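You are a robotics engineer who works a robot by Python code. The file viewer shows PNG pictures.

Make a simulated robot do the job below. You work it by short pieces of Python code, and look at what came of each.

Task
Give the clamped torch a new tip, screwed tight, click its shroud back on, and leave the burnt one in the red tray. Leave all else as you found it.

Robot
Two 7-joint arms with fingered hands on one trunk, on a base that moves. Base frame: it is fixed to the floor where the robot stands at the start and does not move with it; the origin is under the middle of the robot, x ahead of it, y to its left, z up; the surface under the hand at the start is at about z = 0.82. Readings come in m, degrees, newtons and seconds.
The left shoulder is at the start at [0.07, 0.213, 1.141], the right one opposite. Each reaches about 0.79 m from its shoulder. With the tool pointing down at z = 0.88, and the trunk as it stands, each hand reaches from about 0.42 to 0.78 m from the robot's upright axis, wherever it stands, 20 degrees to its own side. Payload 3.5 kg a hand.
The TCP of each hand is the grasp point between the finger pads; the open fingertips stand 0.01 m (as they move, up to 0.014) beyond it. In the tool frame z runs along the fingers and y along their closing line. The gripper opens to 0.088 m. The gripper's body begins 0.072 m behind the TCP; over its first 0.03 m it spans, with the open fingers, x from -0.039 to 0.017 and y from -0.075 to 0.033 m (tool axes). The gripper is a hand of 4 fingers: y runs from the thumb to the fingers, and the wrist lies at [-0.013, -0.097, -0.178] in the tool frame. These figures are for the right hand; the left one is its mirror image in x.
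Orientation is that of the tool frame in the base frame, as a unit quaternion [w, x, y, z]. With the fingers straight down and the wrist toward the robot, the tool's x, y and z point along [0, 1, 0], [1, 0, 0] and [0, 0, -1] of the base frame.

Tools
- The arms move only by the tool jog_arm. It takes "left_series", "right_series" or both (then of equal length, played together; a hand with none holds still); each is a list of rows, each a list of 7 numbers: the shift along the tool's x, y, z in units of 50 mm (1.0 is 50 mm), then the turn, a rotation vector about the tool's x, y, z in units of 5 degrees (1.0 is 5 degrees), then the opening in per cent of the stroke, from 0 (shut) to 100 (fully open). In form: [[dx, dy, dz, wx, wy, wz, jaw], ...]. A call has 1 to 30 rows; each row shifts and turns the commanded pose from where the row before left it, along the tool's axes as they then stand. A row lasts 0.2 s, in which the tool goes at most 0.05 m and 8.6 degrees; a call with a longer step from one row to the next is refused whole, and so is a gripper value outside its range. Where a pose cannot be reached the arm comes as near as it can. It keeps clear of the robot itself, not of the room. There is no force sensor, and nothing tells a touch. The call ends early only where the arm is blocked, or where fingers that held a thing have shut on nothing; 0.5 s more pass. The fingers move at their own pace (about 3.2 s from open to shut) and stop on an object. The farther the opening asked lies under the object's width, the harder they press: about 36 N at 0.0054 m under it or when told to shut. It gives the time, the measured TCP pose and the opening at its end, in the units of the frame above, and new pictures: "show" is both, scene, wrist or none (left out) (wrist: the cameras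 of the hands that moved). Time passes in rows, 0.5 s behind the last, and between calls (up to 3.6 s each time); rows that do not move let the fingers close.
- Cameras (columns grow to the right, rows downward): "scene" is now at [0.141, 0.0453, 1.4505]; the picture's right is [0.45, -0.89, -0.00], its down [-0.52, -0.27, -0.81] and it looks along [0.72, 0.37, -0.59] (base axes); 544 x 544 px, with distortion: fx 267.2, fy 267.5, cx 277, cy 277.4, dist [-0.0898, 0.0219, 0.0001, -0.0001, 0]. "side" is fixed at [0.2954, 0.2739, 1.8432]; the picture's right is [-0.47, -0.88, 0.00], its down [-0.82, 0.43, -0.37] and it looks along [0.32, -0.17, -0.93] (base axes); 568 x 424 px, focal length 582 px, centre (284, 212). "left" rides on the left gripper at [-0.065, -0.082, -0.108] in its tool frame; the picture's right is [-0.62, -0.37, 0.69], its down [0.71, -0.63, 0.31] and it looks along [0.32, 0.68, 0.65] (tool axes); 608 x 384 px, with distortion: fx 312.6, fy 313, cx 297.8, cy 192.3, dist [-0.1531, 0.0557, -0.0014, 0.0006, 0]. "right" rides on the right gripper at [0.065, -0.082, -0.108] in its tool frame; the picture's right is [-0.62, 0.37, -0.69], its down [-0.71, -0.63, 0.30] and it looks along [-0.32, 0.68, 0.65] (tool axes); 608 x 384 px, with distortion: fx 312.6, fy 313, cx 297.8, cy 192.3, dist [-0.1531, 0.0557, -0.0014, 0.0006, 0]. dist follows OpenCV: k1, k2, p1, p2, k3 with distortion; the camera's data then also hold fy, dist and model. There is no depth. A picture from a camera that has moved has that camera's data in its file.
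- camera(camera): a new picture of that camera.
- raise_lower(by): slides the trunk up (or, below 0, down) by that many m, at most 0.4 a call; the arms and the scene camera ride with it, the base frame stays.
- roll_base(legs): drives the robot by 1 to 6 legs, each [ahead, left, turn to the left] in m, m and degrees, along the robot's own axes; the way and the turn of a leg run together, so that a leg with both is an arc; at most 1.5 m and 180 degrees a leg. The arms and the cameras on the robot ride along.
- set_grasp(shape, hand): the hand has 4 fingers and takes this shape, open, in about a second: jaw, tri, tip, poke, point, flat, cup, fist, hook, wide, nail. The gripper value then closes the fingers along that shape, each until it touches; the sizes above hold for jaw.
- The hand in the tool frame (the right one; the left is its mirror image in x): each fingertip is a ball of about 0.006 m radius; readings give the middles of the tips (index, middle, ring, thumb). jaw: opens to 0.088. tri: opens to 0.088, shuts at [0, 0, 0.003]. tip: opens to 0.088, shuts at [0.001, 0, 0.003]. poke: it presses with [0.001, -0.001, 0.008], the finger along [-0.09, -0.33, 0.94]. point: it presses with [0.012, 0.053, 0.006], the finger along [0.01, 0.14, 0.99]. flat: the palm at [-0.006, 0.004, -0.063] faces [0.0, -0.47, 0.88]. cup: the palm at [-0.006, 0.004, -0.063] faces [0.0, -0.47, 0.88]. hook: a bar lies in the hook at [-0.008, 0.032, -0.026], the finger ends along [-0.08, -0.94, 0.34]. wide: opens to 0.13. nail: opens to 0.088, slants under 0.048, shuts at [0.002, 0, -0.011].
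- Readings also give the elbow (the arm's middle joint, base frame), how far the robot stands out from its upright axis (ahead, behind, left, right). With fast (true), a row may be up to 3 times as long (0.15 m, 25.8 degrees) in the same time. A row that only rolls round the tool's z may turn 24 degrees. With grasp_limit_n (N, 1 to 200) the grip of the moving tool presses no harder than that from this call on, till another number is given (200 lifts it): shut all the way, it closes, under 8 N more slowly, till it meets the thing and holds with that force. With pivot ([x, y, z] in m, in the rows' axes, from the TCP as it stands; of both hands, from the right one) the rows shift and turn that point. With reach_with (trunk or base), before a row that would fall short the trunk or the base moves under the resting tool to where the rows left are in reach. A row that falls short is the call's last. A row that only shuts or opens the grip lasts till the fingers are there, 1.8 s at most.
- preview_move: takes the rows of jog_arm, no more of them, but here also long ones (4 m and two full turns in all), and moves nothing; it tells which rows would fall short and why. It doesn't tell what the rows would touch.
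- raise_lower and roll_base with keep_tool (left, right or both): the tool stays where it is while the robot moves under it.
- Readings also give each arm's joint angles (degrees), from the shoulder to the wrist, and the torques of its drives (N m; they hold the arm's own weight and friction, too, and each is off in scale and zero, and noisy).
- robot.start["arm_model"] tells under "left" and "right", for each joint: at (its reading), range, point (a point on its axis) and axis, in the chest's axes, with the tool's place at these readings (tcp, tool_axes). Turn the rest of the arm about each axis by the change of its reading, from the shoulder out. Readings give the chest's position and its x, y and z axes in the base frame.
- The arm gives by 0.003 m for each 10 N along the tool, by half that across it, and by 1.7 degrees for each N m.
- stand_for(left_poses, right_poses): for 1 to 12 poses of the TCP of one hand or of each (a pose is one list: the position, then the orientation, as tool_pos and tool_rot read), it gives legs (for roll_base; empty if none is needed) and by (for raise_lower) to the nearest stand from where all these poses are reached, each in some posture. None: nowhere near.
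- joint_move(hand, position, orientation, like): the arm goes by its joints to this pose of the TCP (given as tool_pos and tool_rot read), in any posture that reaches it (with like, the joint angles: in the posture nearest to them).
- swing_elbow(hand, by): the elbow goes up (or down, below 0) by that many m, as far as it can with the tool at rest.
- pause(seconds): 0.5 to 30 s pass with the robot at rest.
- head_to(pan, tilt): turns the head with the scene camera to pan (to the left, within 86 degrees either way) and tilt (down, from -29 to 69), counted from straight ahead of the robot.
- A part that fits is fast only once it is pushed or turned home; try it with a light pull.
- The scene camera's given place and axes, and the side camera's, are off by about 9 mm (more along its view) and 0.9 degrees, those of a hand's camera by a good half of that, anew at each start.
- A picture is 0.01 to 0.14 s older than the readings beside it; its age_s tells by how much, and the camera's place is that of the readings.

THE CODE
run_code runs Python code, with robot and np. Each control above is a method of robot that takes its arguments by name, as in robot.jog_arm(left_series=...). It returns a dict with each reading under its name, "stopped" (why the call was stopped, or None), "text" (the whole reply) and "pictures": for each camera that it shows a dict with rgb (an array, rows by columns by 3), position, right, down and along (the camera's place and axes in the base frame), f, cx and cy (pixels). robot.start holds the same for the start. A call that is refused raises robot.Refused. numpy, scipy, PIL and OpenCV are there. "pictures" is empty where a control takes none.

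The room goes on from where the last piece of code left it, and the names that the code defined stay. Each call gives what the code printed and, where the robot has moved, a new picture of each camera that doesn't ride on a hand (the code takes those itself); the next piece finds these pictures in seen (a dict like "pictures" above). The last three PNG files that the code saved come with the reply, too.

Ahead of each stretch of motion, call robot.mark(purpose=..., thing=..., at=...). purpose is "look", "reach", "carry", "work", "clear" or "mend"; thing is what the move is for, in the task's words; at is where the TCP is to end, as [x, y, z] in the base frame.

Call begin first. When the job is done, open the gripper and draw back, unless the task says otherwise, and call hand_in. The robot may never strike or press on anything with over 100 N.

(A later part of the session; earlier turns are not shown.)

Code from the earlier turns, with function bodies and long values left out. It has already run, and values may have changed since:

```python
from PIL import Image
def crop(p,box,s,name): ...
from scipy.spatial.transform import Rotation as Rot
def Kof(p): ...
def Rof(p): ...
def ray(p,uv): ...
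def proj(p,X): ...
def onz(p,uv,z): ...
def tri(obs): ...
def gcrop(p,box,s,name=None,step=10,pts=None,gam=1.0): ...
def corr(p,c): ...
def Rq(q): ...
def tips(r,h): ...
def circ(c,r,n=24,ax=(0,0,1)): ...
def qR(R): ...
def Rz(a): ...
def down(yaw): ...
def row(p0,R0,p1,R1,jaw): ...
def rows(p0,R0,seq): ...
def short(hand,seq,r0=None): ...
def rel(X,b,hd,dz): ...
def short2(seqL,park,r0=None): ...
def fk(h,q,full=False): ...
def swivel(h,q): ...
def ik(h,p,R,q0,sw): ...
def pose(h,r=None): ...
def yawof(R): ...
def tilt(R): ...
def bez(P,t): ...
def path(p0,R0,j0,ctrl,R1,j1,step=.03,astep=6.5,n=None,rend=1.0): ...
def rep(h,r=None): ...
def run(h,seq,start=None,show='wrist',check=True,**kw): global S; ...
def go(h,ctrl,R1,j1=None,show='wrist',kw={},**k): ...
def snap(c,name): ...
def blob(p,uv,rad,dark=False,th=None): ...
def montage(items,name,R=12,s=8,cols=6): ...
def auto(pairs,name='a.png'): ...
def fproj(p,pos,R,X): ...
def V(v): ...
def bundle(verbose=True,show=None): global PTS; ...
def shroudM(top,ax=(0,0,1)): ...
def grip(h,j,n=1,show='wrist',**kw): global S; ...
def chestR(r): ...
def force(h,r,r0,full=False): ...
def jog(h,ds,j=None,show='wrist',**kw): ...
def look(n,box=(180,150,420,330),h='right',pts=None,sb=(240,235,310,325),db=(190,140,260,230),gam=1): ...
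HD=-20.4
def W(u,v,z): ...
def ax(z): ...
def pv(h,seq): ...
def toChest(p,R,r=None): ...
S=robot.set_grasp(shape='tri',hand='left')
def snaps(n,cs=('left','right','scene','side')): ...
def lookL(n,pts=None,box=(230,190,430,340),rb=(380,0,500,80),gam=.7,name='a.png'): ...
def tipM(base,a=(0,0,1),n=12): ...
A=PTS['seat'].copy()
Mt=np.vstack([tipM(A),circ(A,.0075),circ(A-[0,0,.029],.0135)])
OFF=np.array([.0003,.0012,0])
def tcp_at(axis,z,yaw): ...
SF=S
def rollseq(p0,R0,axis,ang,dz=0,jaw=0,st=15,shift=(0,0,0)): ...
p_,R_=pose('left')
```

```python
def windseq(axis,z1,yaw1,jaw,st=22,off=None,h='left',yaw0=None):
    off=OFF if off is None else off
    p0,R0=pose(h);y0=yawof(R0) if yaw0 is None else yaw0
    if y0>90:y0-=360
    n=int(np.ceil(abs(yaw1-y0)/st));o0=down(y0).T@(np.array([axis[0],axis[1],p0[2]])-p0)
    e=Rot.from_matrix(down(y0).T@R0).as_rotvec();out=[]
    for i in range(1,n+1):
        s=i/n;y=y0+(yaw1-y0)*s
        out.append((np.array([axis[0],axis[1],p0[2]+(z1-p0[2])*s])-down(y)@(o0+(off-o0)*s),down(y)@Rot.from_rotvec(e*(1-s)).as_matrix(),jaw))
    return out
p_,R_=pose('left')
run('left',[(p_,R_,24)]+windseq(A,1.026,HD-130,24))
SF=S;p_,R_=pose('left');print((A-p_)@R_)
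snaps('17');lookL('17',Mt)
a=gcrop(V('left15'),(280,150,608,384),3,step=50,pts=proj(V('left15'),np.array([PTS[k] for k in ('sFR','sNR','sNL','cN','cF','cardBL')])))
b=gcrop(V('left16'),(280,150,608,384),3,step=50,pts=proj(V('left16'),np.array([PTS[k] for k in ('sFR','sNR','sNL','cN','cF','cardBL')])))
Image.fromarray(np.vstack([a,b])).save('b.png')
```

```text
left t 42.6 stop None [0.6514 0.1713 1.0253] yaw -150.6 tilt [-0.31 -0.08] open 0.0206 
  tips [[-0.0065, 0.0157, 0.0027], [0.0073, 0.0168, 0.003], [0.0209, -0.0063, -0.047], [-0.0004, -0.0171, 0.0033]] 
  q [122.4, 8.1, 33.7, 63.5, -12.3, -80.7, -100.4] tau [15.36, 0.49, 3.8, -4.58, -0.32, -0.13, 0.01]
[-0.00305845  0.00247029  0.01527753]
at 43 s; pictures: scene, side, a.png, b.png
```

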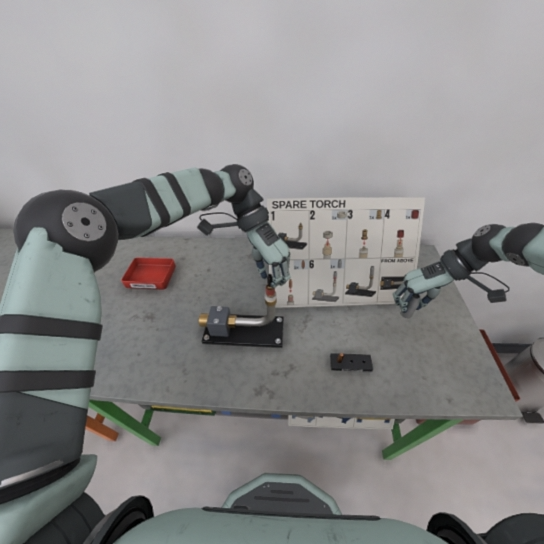

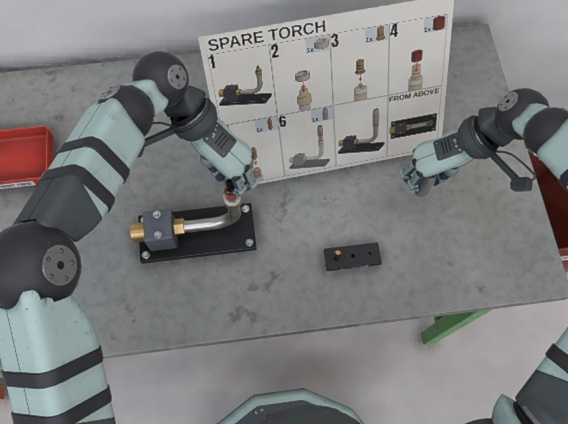

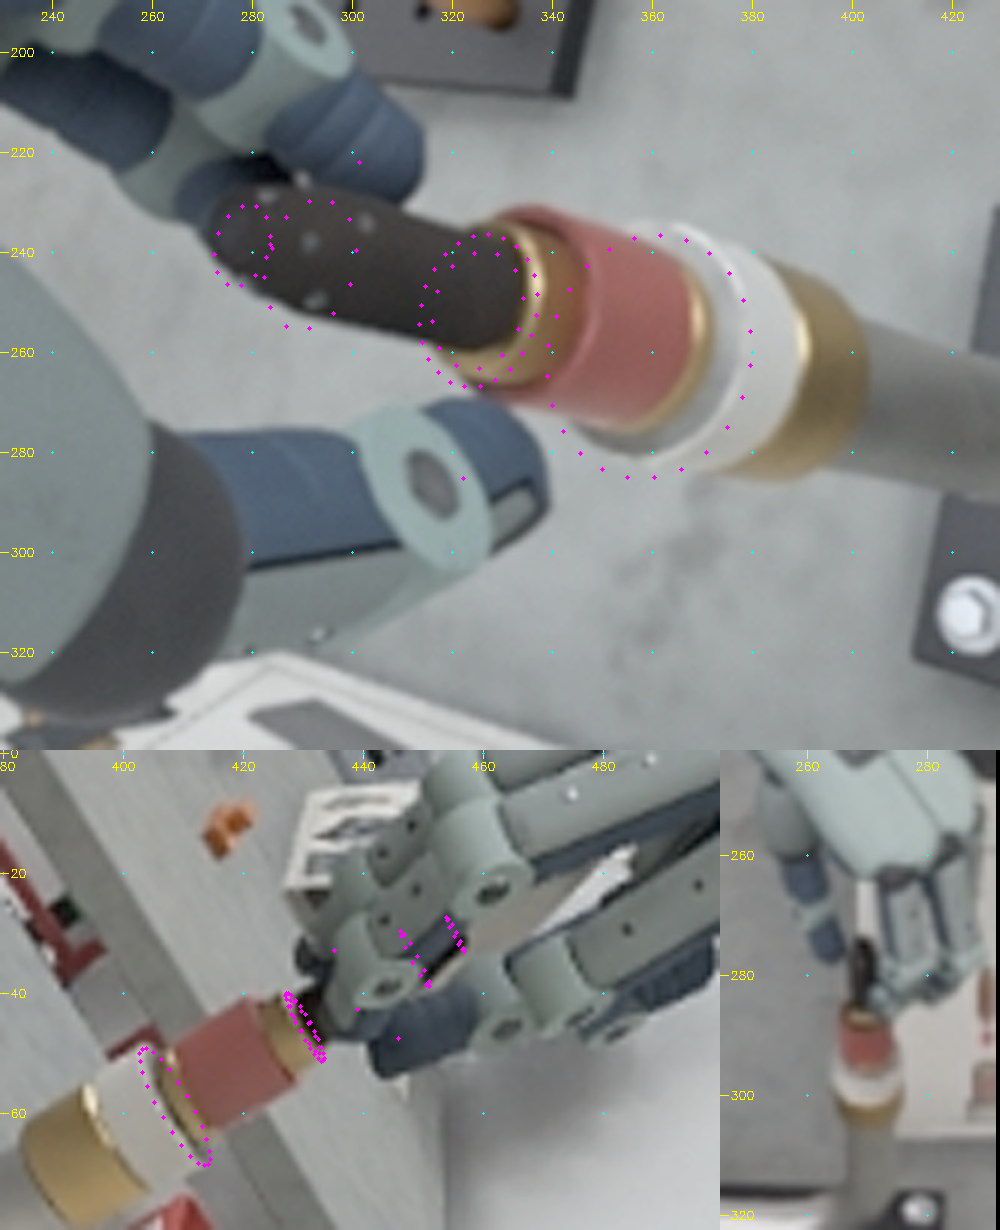

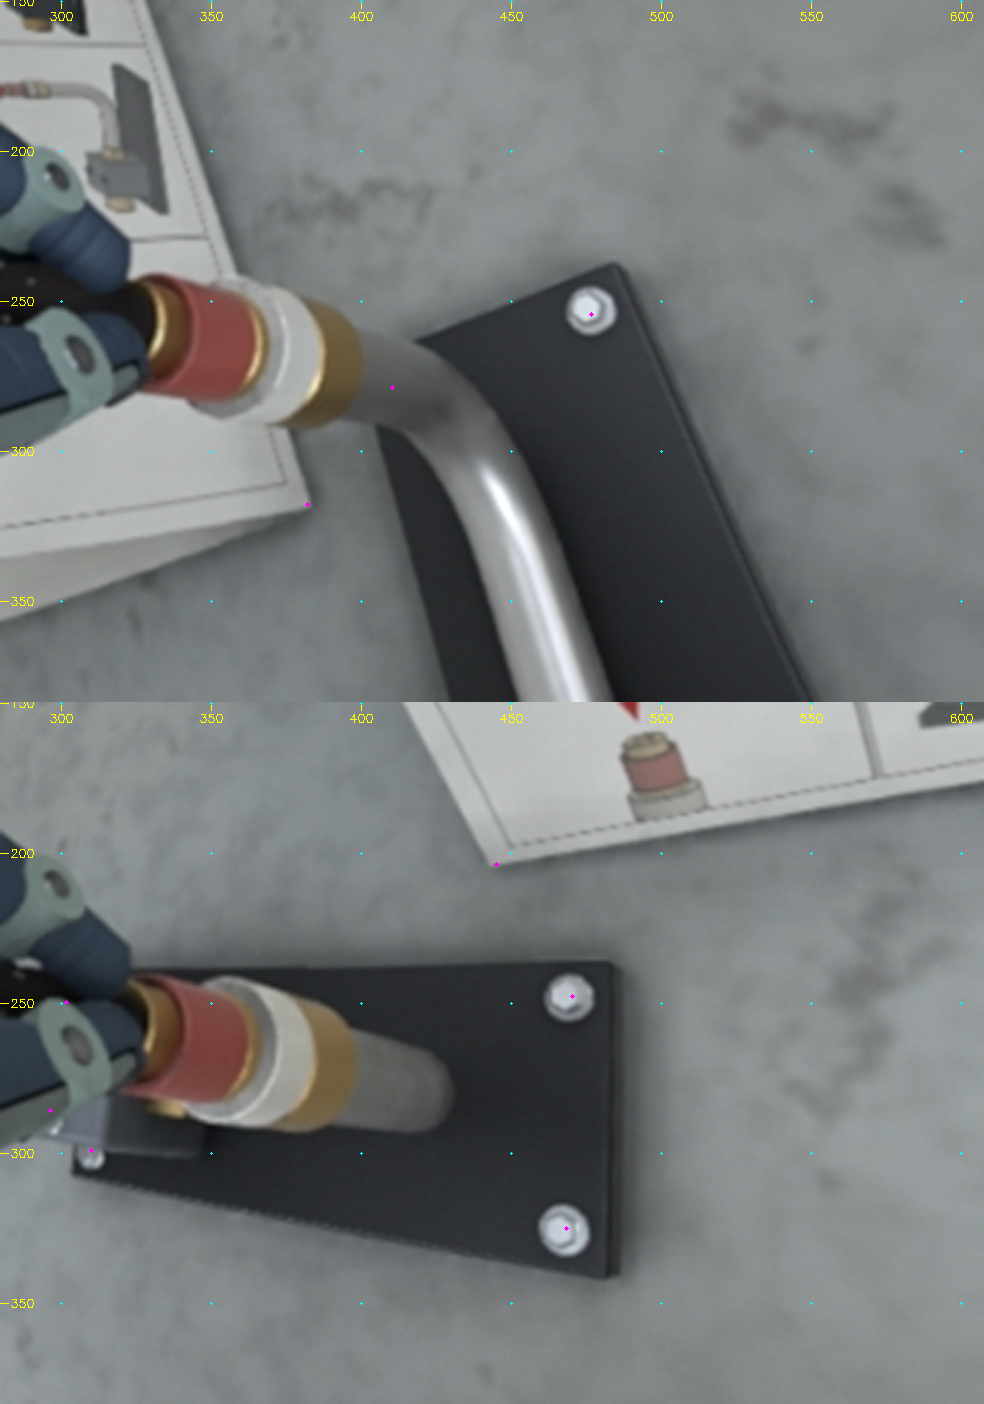

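```python
CMD={}
def runc(h,seq,**kw):
    r=run(h,seq,start=CMD.get(h),**kw);CMD[h]=(np.array(seq[-1][0]),seq[-1][1]);p_,R_=pose(h)
    print('  meas-cmd mm',((p_-CMD[h][0])*1e3).round(1),'deg',np.degrees(Rot.from_matrix(R_@CMD[h][1].T).as_rotvec()).round(2));return r
OFF=np.array([.0005,.0018,0])
CMD['left']=pose('left')
g=tcp_at(A,1.0255,HD-130);Rg=down(HD-130)
runc('left',[(g,Rg,24),(g,Rg,0)])
p_,R_=pose('left');print((A-p_)@R_,force('left',S,SF))
snaps('18');lookL('18',Mt,name='b.png')
runc('left',rollseq(g,Rg,A,168,dz=.0008,st=17))
p_,R_=pose('left');print((A-p_)@R_)
snaps('19');lookL('19',Mt)
```

```text
left t 45.0 stop None [0.6489 0.175  1.0261] yaw -150.6 tilt [-0.31 -0.08] open 0.005 
  tips [[-0.0074, 0.0094, 0.0026], [0.008, 0.01, 0.0032], [0.0211, -0.0051, -0.0539], [-0.0005, -0.0079, 0.0018]] 
  q [123.2, 8.7, 33.3, 65.2, -12.6, -79.9, -100.4] tau [16.3, 1.57, 3.02, -3.84, -0.42, -0.49, 0.01]
  meas-cmd mm [-0.1  0.9  0.6] deg [-0.08  0.31 -0.17]
[0.00139363 0.00210652 0.01606915] [ 1.   -1.71 -0.73]
left t 47.5 stop None [0.6441 0.1724 1.0254] yaw 17.6 tilt [0.64 0.1 ] open 0.0044 
  tips [[-0.0065, 0.0083, 0.0029], [0.0076, 0.0081, 0.0029], [0.0217, -0.0039, -0.0551], [-0.0002, -0.008, 0.0016]] 
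  q [142.2, -10.9, 47.4, 94.9, 64.7, -21.2, 39.4] tau [13.22, 6.59, 0.02, -5.28, 1.79, 1.32, 0.11]
  meas-cmd mm [-2.   0.7 -0.9] deg [ 0.1  -0.64 -0.03]
[-0.00073575  0.00332311  0.01539877]
at 47 s; pictures: scene, side, b.png, a.png
```

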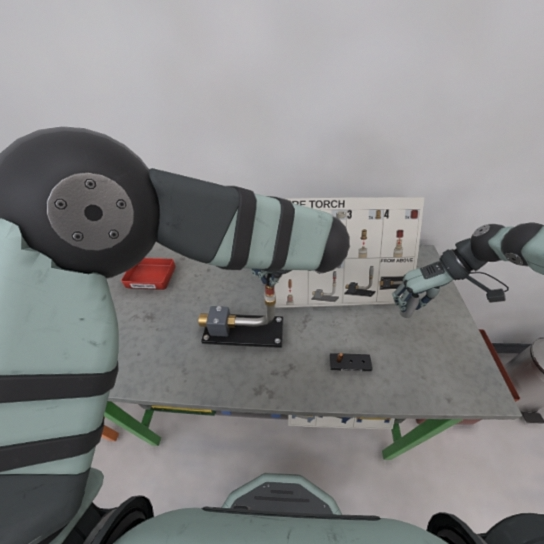

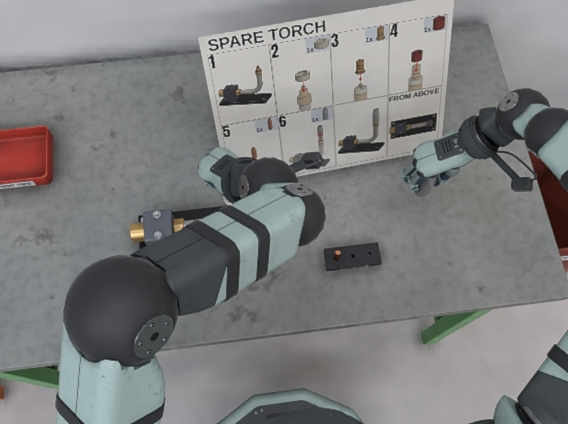

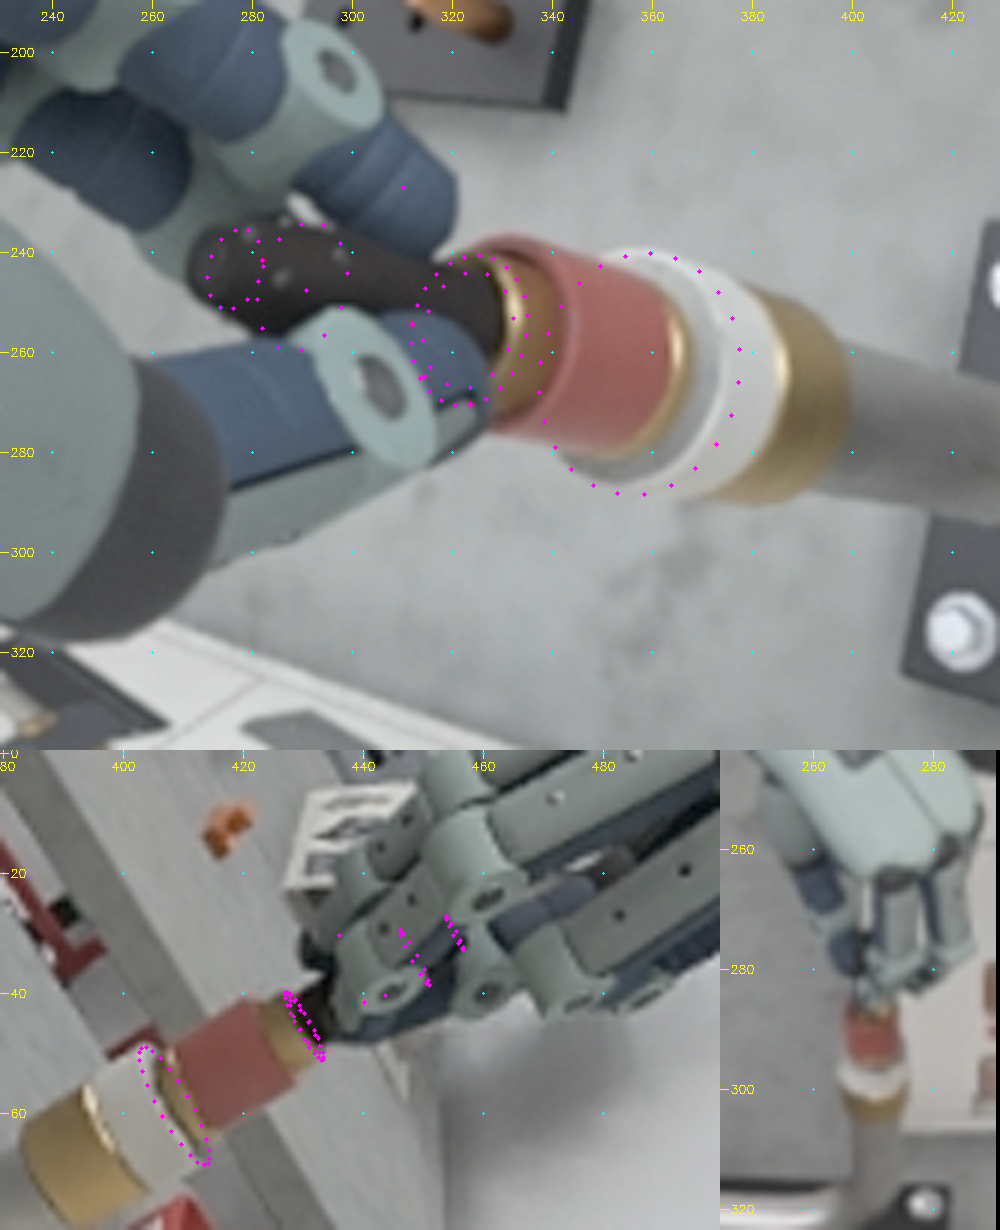

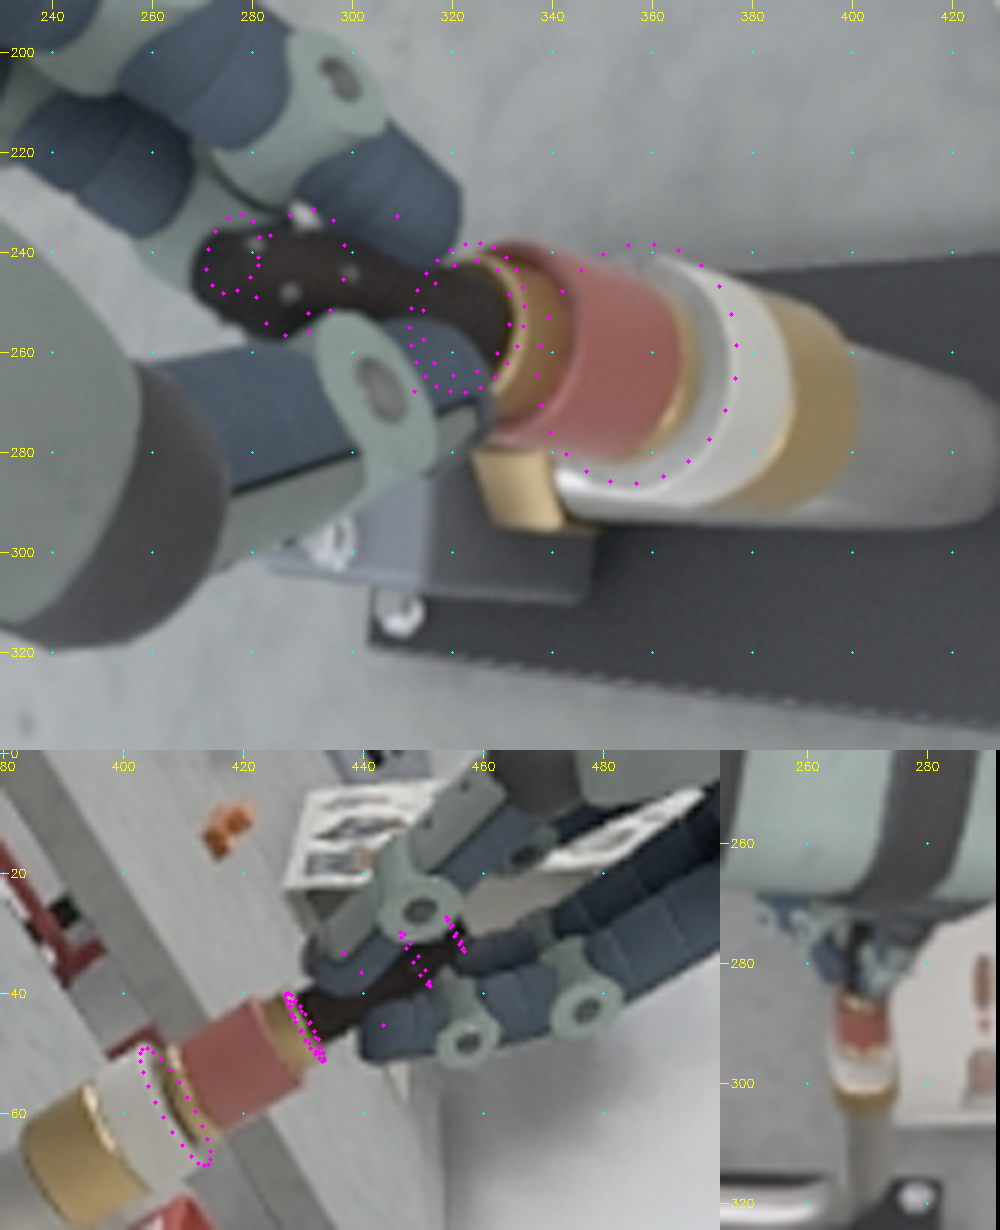

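```python
S19=S
runc('left',[(*CMD['left'],24)]);SE=S
print('load was',force('left',S19,S));p_,R_=pose('left');print((A-p_)@R_)
snaps('20');lookL('20',Mt,name='b.png')
def windc(z1,yaw1,jaw,dxy=(0,0),st=22):
    p0,R0=CMD['left'];y0=yawof(R0);y0-=360*(y0>90)
    ang=yaw1-y0;e=rollseq(p0,R0,A,ang)[-1][0];g=tcp_at(A,z1,yaw1)+[dxy[0],dxy[1],0]
    return rollseq(p0,R0,A,ang,jaw=jaw,st=st,shift=g-e)
runc('left',windc(1.0255,HD-135,24));SF=S
p_,R_=pose('left');print((A-p_)@R_)
snaps('21');lookL('21',Mt)
```

```text
left t 49.1 stop None [0.6448 0.1727 1.0256] yaw 17.6 tilt [-0.04 -0.25] open 0.023 
  tips [[-0.0068, 0.0161, 0.0029], [0.0071, 0.0158, 0.0029], [0.0212, -0.0057, -0.0467], [0.0002, -0.0166, 0.0017]] 
  q [142.1, -10.6, 47.3, 94.6, 64.5, -21.5, 39.1] tau [11.71, 4.46, 1.57, -4.34, 0.64, 0.29, -0.09]
  meas-cmd mm [-1.3  1.  -0.7] deg [-0.25  0.04 -0.03]
load was [-5.54 -1.8  -2.65]
[-0.0007752   0.00276894  0.01555694]
left t 51.7 stop None [0.6497 0.1734 1.0252] yaw -155.6 tilt [ 0.01 -0.41] open 0.023 
  tips [[-0.0068, 0.0161, 0.0029], [0.0071, 0.0158, 0.0029], [0.0213, -0.0057, -0.0458], [0.0002, -0.0166, 0.0017]] 
  q [122.1, 7.2, 33.1, 62.2, -14.1, -83.8, -103.0] tau [15.65, 0.73, 3.53, -4.23, -0.32, -0.09, 0.0]
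  meas-cmd mm [ 0.6 -0.5 -0.3] deg [-0.41 -0.01 -0.2 ]
[-0.0003301   0.00208986  0.01516359]
at 52 s; pictures: scene, side, b.png, a.png
```

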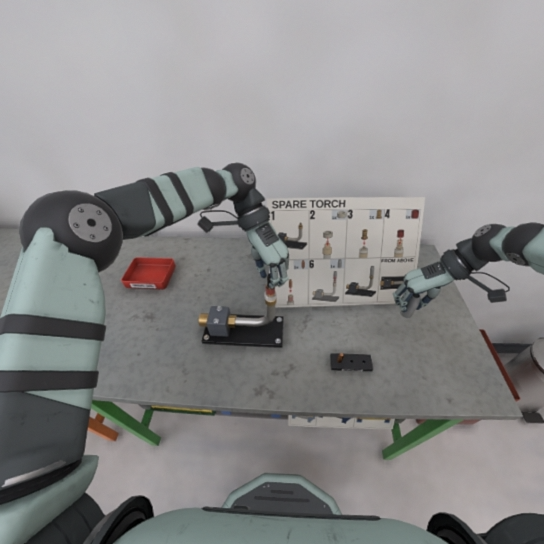

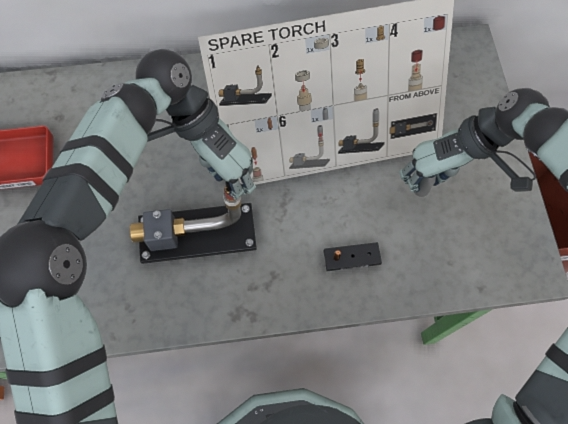

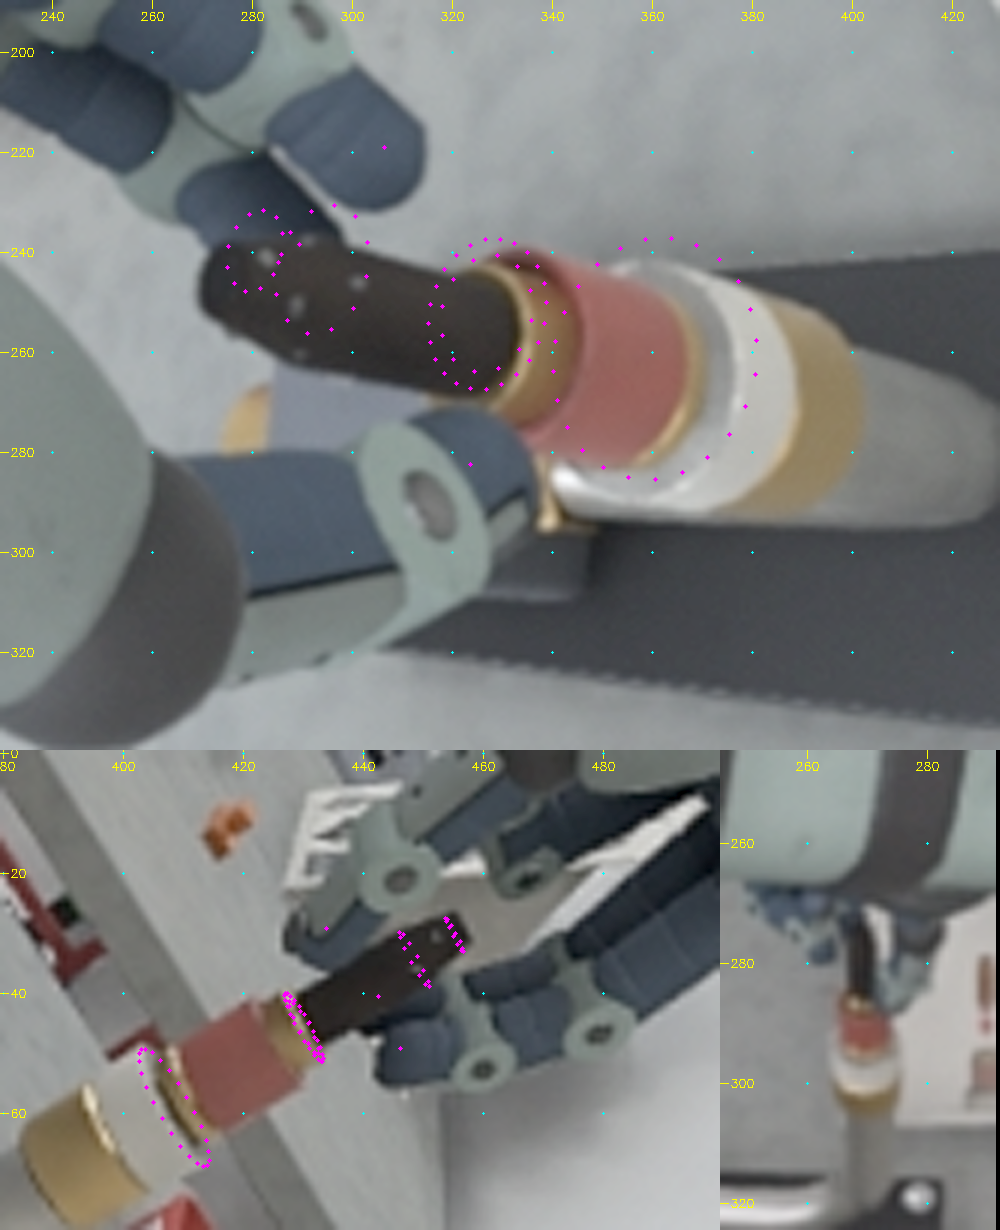

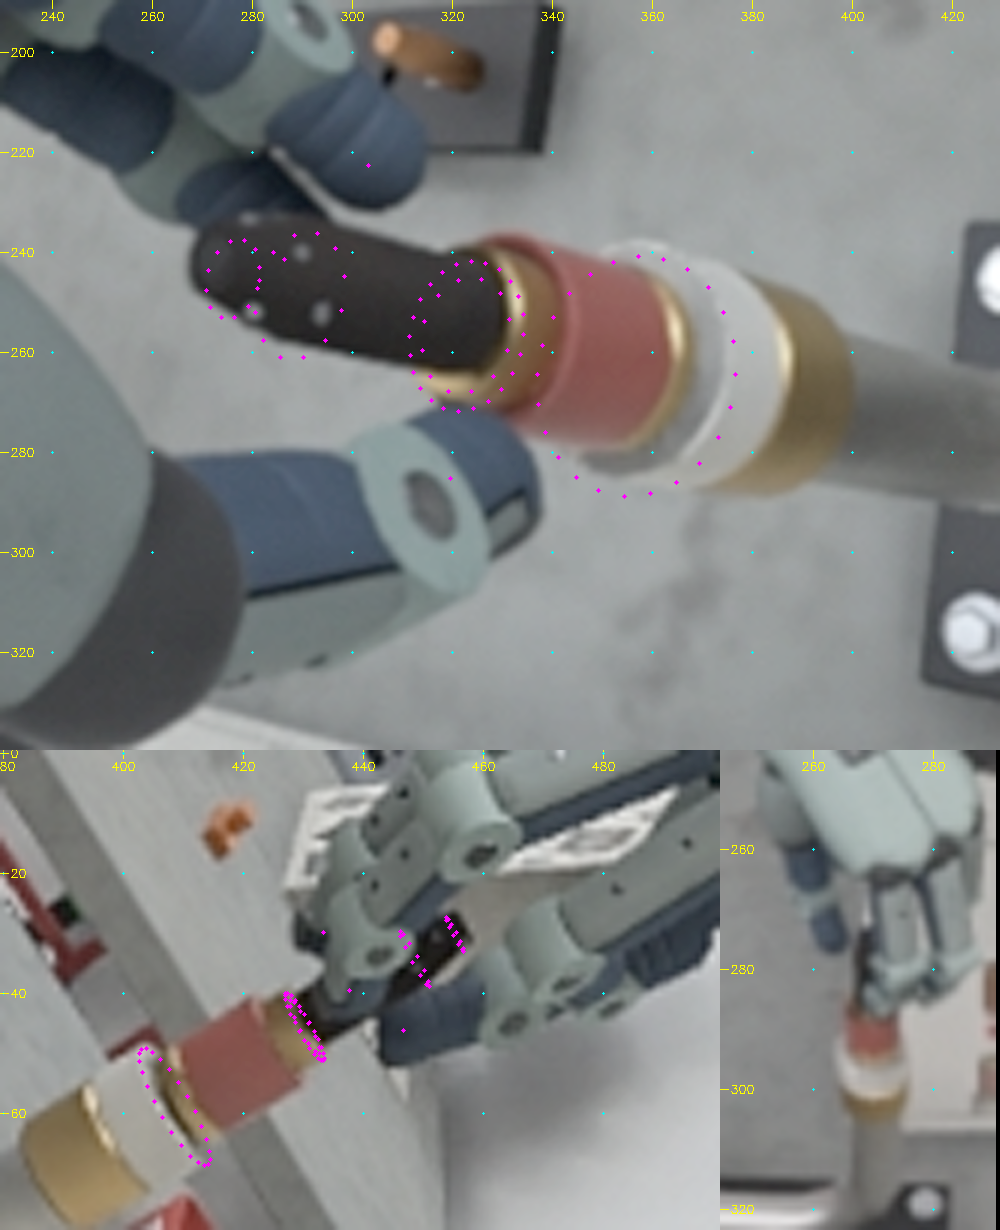

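```python
g,Rg=CMD['left']
runc('left',[(g,Rg,0)]+rollseq(g,Rg,A,173,dz=.0022,st=18))
print(force('left',S,SE));p_,R_=pose('left');print((A-p_)@R_)
snaps('22');lookL('22',Mt)
```

```text
left t 55.6 stop None [0.6437 0.1704 1.0262] yaw 17.3 tilt [ 0.18 -0.14] open 0.0034 
  tips [[-0.0059, 0.0057, 0.0028], [0.0086, 0.0103, 0.002], [0.0207, -0.0044, -0.0554], [0.0017, -0.007, 0.0019]] 
  q [142.0, -10.4, 47.8, 94.7, 64.9, -21.1, 39.0] tau [12.18, 6.1, -0.41, -5.27, 2.06, 1.17, 0.07]
  meas-cmd mm [-2.4 -1.3 -1.5] deg [-0.14 -0.18 -0.29]
[-5.93 -2.99 -1.67]
[0.00109547 0.00443714 0.01616648]
at 56 s; pictures: scene, side, a.png
```

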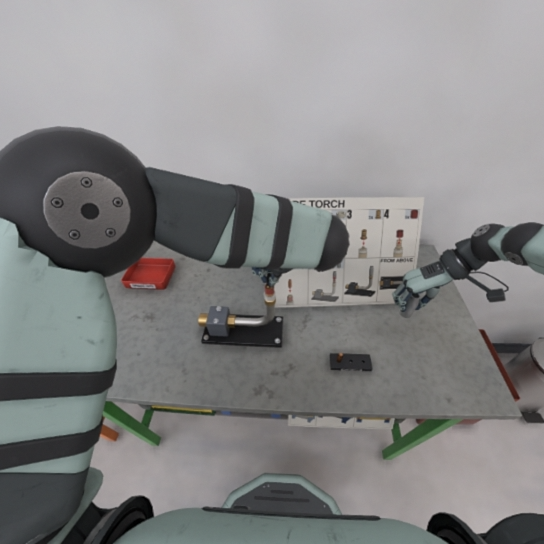

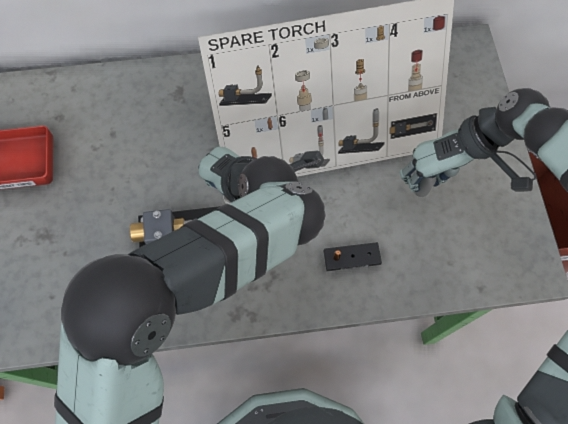

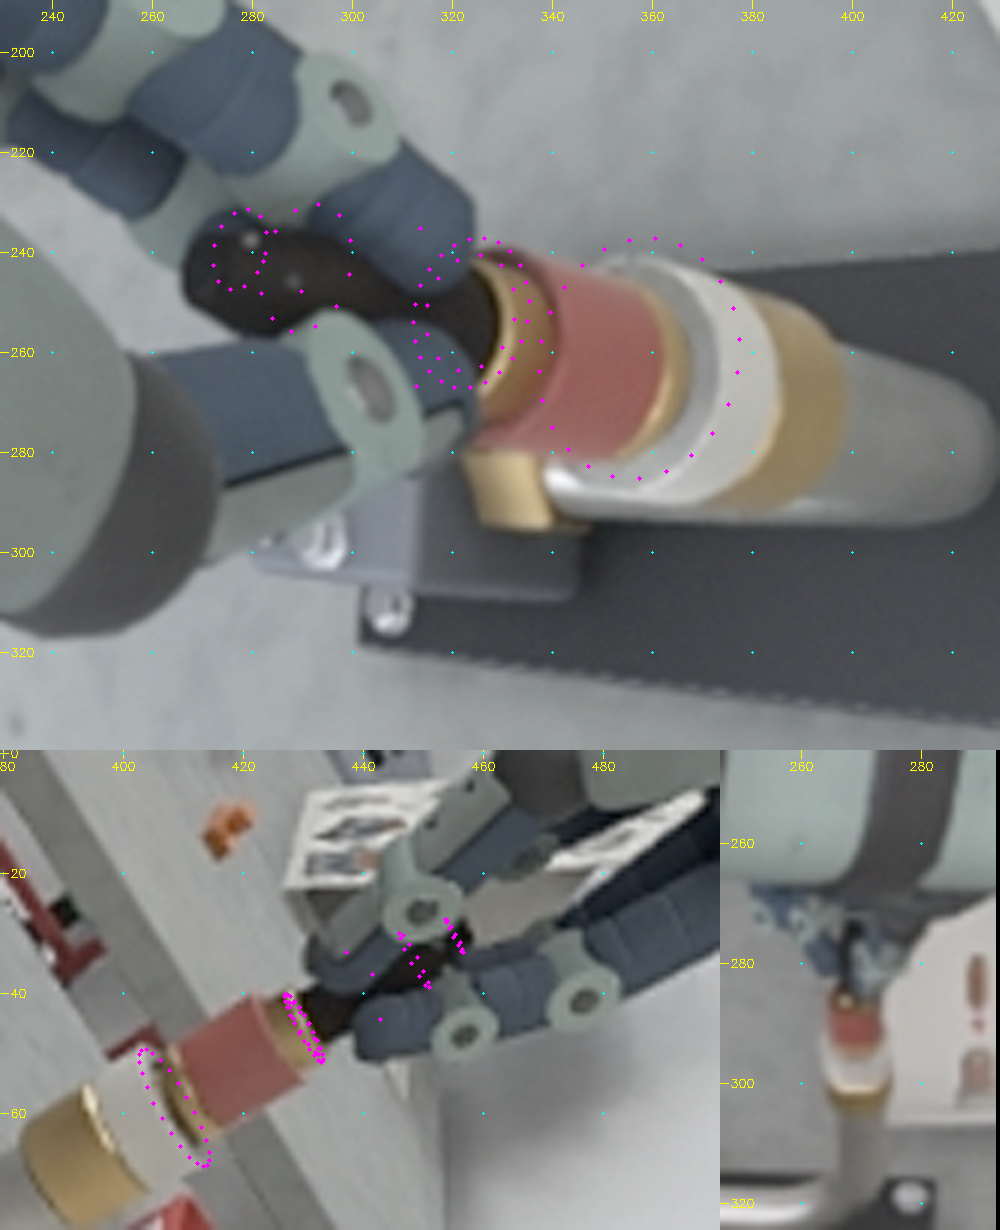

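```python
g,Rg=CMD['left']
runc('left',[(g+[-.0025,-.0006,.0005],Rg,0),(g+[-.0025,-.0006,.0022],Rg,0)])
print(force('left',S,SE));p_,R_=pose('left');print((A-p_)@R_)
snaps('23');lookL('23',Mt)
def strip(ns,name='b.png'):
    top=[];bot=[]
    for n in ns:
        top.append(gcrop(V('right'+n),(415,20,470,60),7,gam=.55));bot.append(gcrop(V('left'+n),(262,228,339,280),5,gam=.55))
    Image.fromarray(np.vstack([np.hstack(top),np.hstack(bot)])).save(name)
strip(['13','20','22','23'])
```

```text
left t 56.4 stop None [0.6445 0.17   1.0267] yaw 17.3 tilt [ 0.09 -0.07] open 0.0029 
  tips [[-0.0082, 0.0063, 0.0032], [0.0074, 0.0104, 0.0026], [0.0213, -0.0031, -0.0551], [0.0013, -0.0059, 0.0022]] 
  q [142.3, -10.6, 48.1, 95.0, 65.2, -21.4, 39.2] tau [14.95, 6.93, 1.06, -5.12, 2.05, 0.96, 0.04]
  meas-cmd mm [ 0.9 -1.1 -3.2] deg [-0.07 -0.09 -0.29]
[-1.3  -2.94 -7.4 ]
[0.00169021 0.00381099 0.01666119]
at 56 s; pictures: scene, side, a.png, b.png
```

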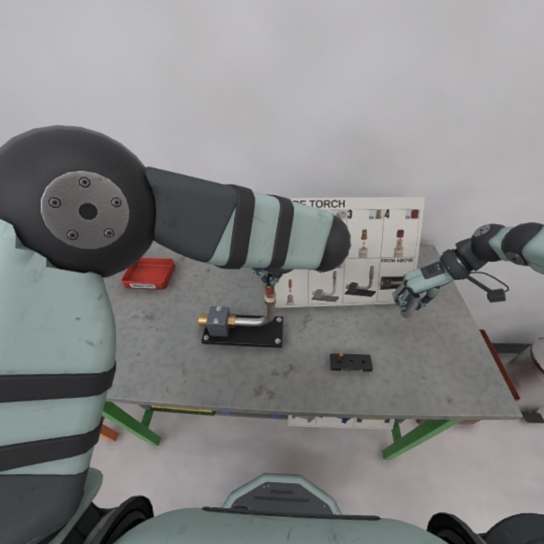

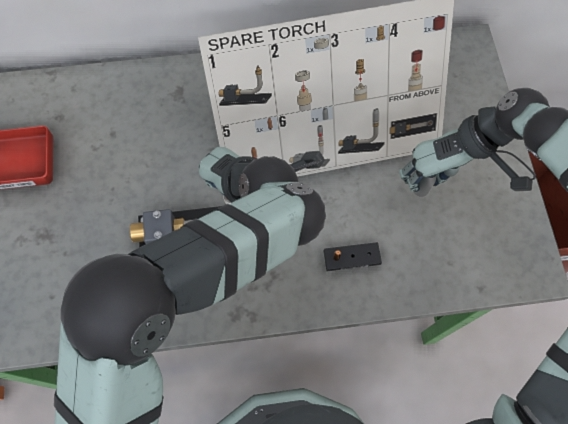

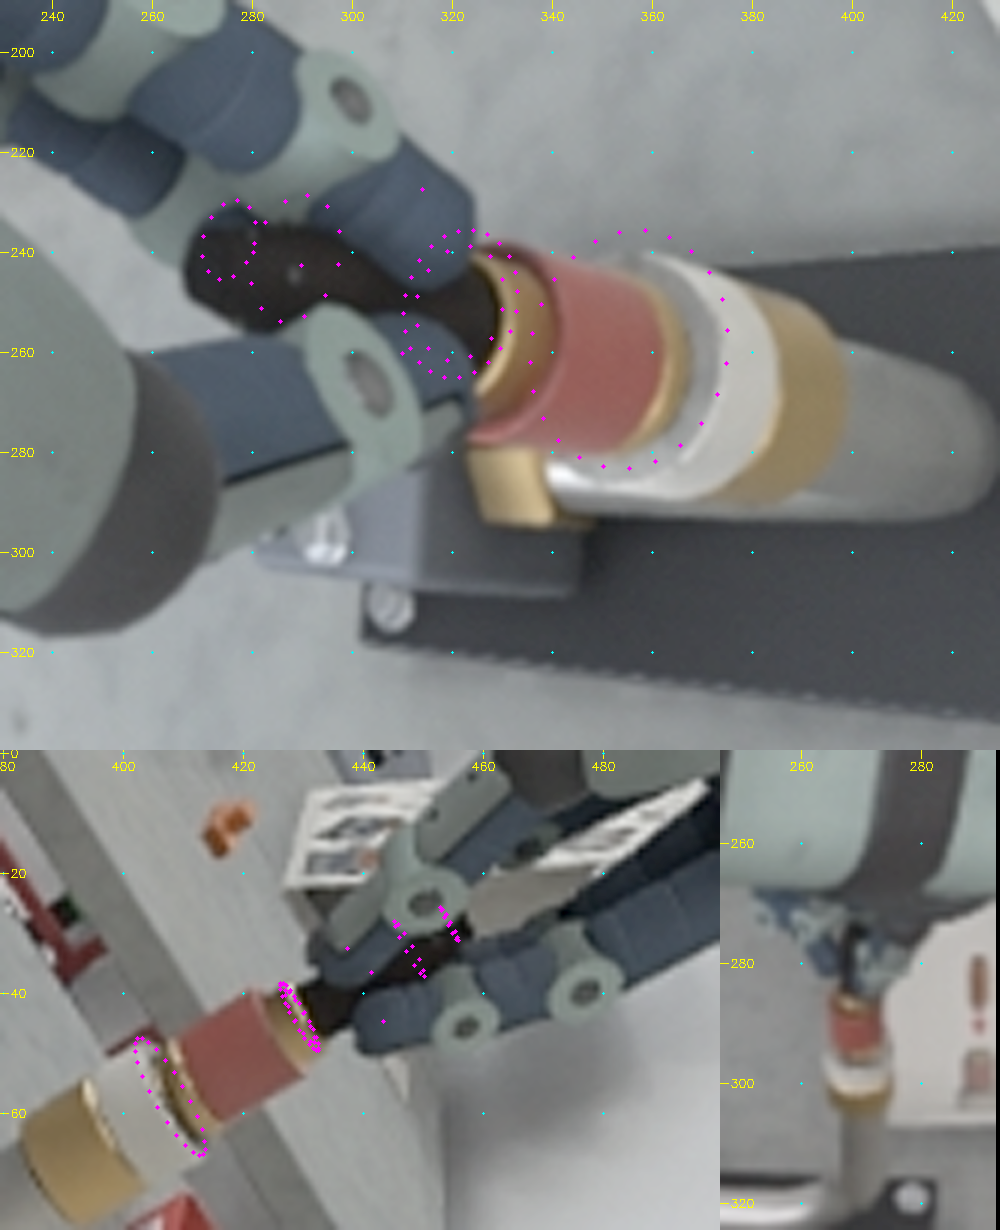

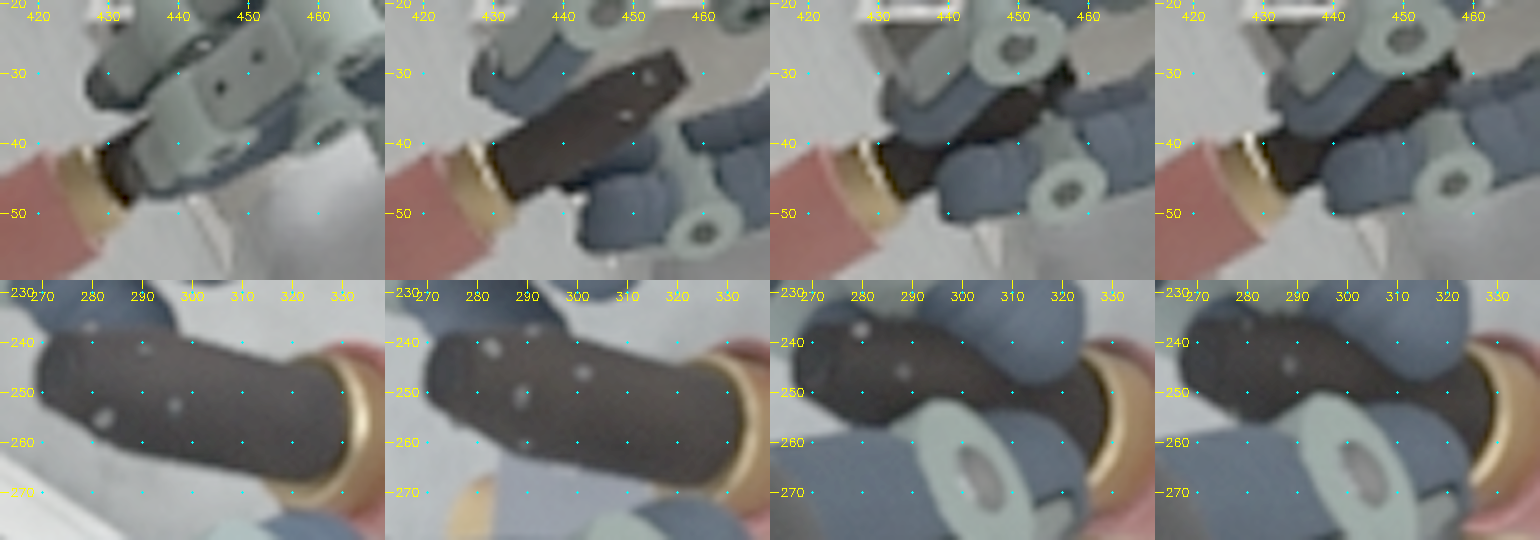

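```python
def unscrew(n,z=1.026,dz=.003):
    runc('left',[(*CMD['left'],24)]+windc(z,HD-135,24))
    snaps(n+'a')
    g,Rg=CMD['left']
    runc('left',[(g,Rg,0)]+rollseq(g,Rg,A,173,dz=dz,st=18,shift=(-.0022,-.001,0)))
    print(force('left',S,SE));p_,R_=pose('left');print((A-p_)@R_)
    snaps(n);lookL(n,Mt)
unscrew('24');strip(['21','24a','23','24'])
```

```text
left t 59.5 stop None [0.6501 0.175  1.0251] yaw -155.9 tilt [ 0.38 -0.25] open 0.0206 
  tips [[-0.008, 0.0168, 0.0038], [0.0082, 0.0165, 0.004], [0.0214, -0.0057, -0.0471], [0.0001, -0.0183, 0.0027]] 
  q [122.4, 7.1, 33.1, 62.6, -12.8, -83.6, -104.4] tau [15.32, 1.5, 3.39, -4.34, -0.43, -0.12, -0.05]
  meas-cmd mm [ 1.   1.1 -0.9] deg [-0.25 -0.39 -0.52]
left t 63.2 stop None [0.6433 0.1723 1.0243] yaw 17.4 tilt [ 0.34 -0.11] open 0.0039 
  tips [[-0.0082, 0.0088, 0.0028], [0.0094, 0.0079, 0.0036], [0.0202, -0.0049, -0.0548], [0.0009, -0.0053, 0.002]] 
  q [142.1, -10.5, 48.4, 95.2, 65.5, -21.0, 39.4] tau [14.32, 5.71, 1.81, -6.39, 1.28, 1.24, 0.15]
  meas-cmd mm [-0.6  1.6 -4.7] deg [-0.11 -0.35 -0.19]
[-2.17  0.72 -6.65]
[-0.00084432  0.00421673  0.01428451]
at 63 s; pictures: scene, side, a.png, b.png
```

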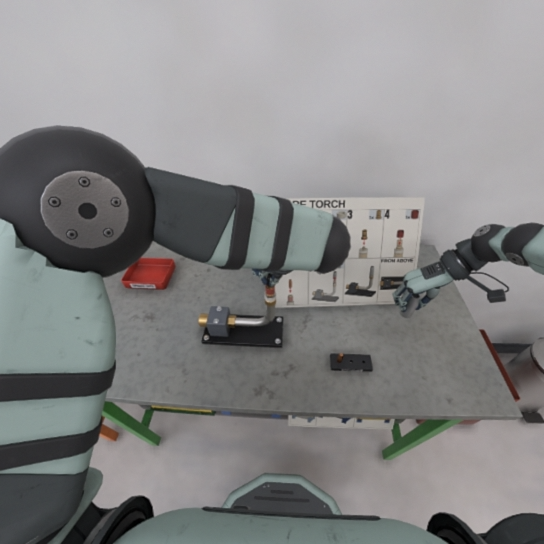

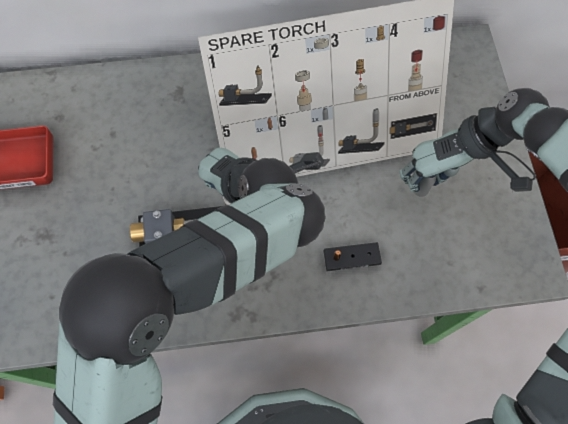

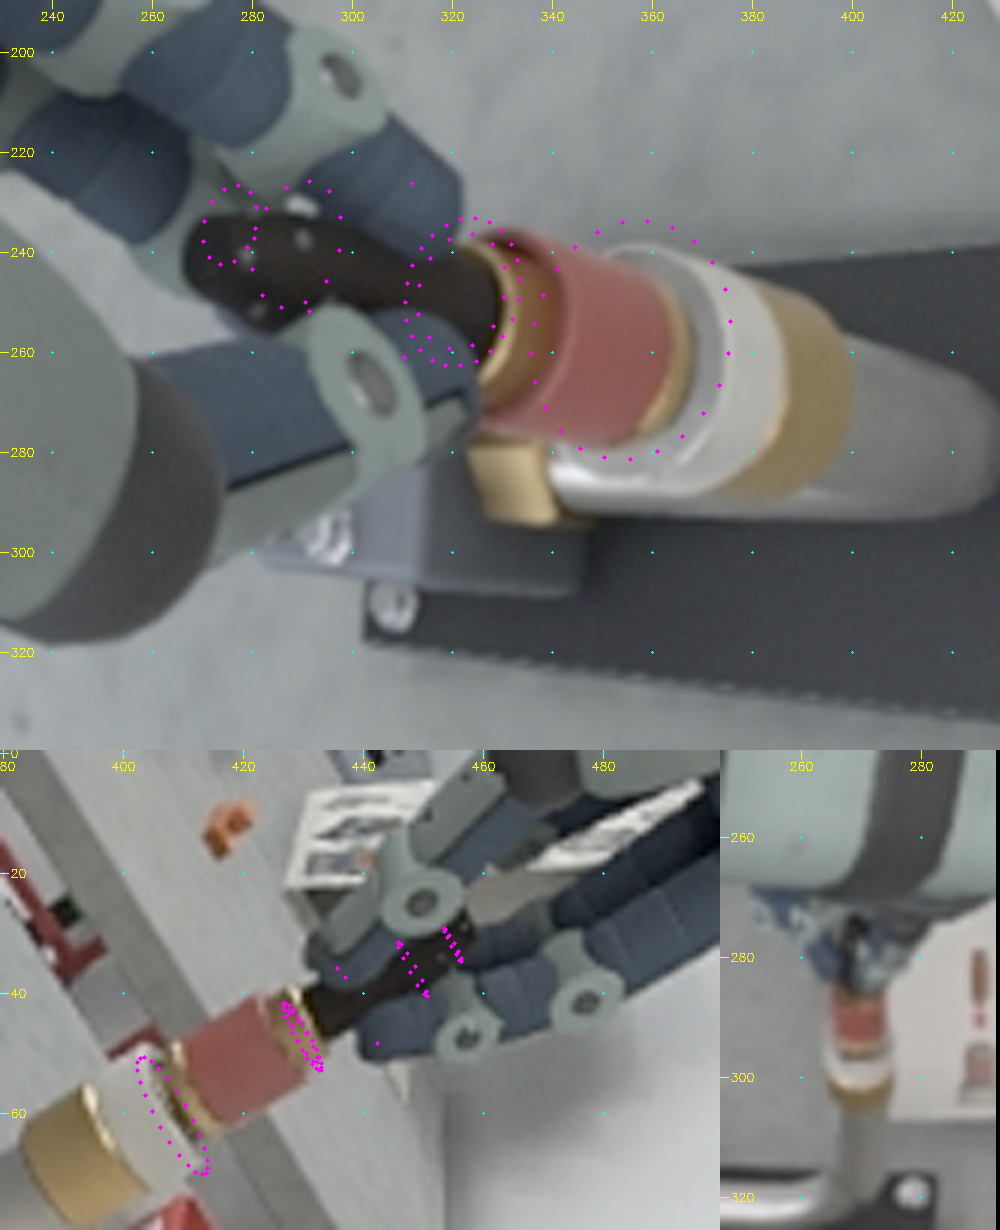

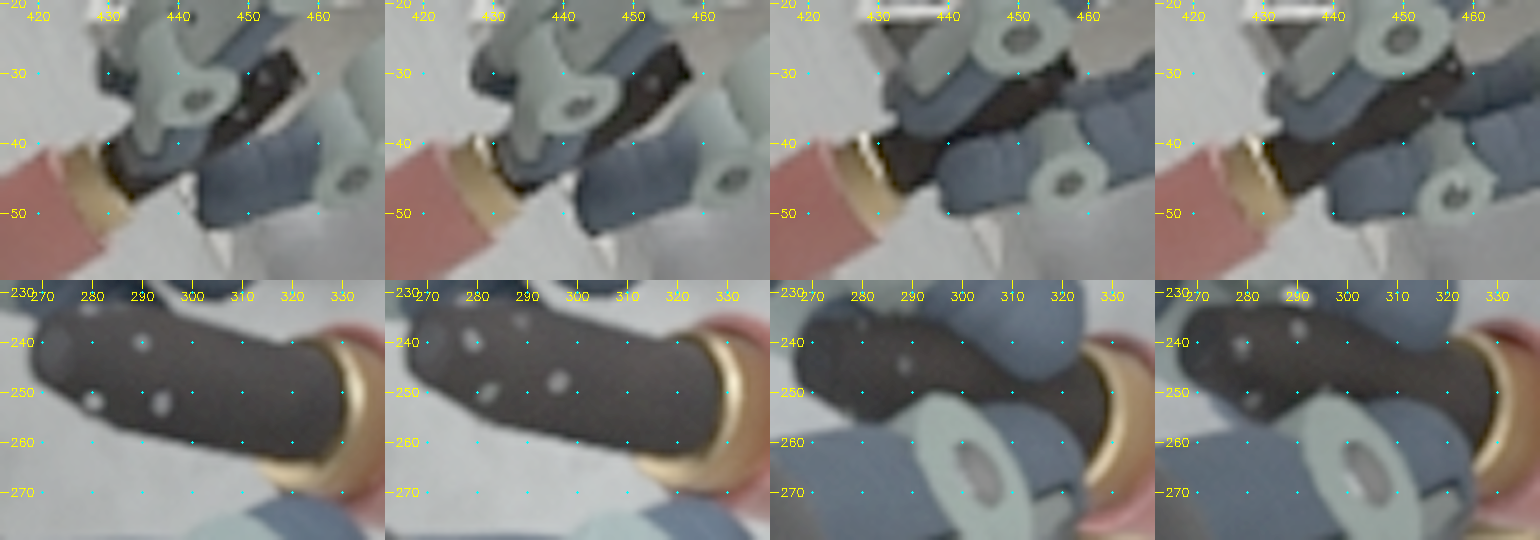

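```python
unscrew('25',z=1.027);strip(['24a','25a','24','25'])
```

```text
left t 66.6 stop None [0.6512 0.1748 1.0251] yaw -155.7 tilt [ 0.23 -0.28] open 0.0207 
  tips [[-0.0061, 0.017, 0.0025], [0.0069, 0.0169, 0.0029], [0.0208, -0.0053, -0.0473], [0.0006, -0.0168, 0.0024]] 
  q [122.5, 7.3, 33.5, 62.7, -11.8, -83.5, -105.0] tau [15.05, 0.06, 3.82, -4.28, -0.28, -0.14, 0.0]
  meas-cmd mm [ 2.1  0.9 -1.9] deg [-0.28 -0.23 -0.26]
left t 70.1 stop None [0.6429 0.171  1.0278] yaw 17.6 tilt [ 0.25 -0.04] open 0.0048 
  tips [[-0.0074, 0.0089, 0.0033], [0.0084, 0.0078, 0.0033], [0.0208, -0.004, -0.0554], [0.0009, -0.0054, 0.0023]] 
  q [142.0, -10.4, 48.8, 94.7, 66.2, -21.3, 38.9] tau [14.45, 5.56, 2.03, -5.96, 1.37, 1.12, 0.07]
  meas-cmd mm [-1.   0.3 -2.2] deg [-0.04 -0.25 -0.03]
[-1.2   0.04 -6.99]
[0.00024657 0.00499095 0.01777888]
at 70 s; pictures: scene, side, a.png, b.png
```

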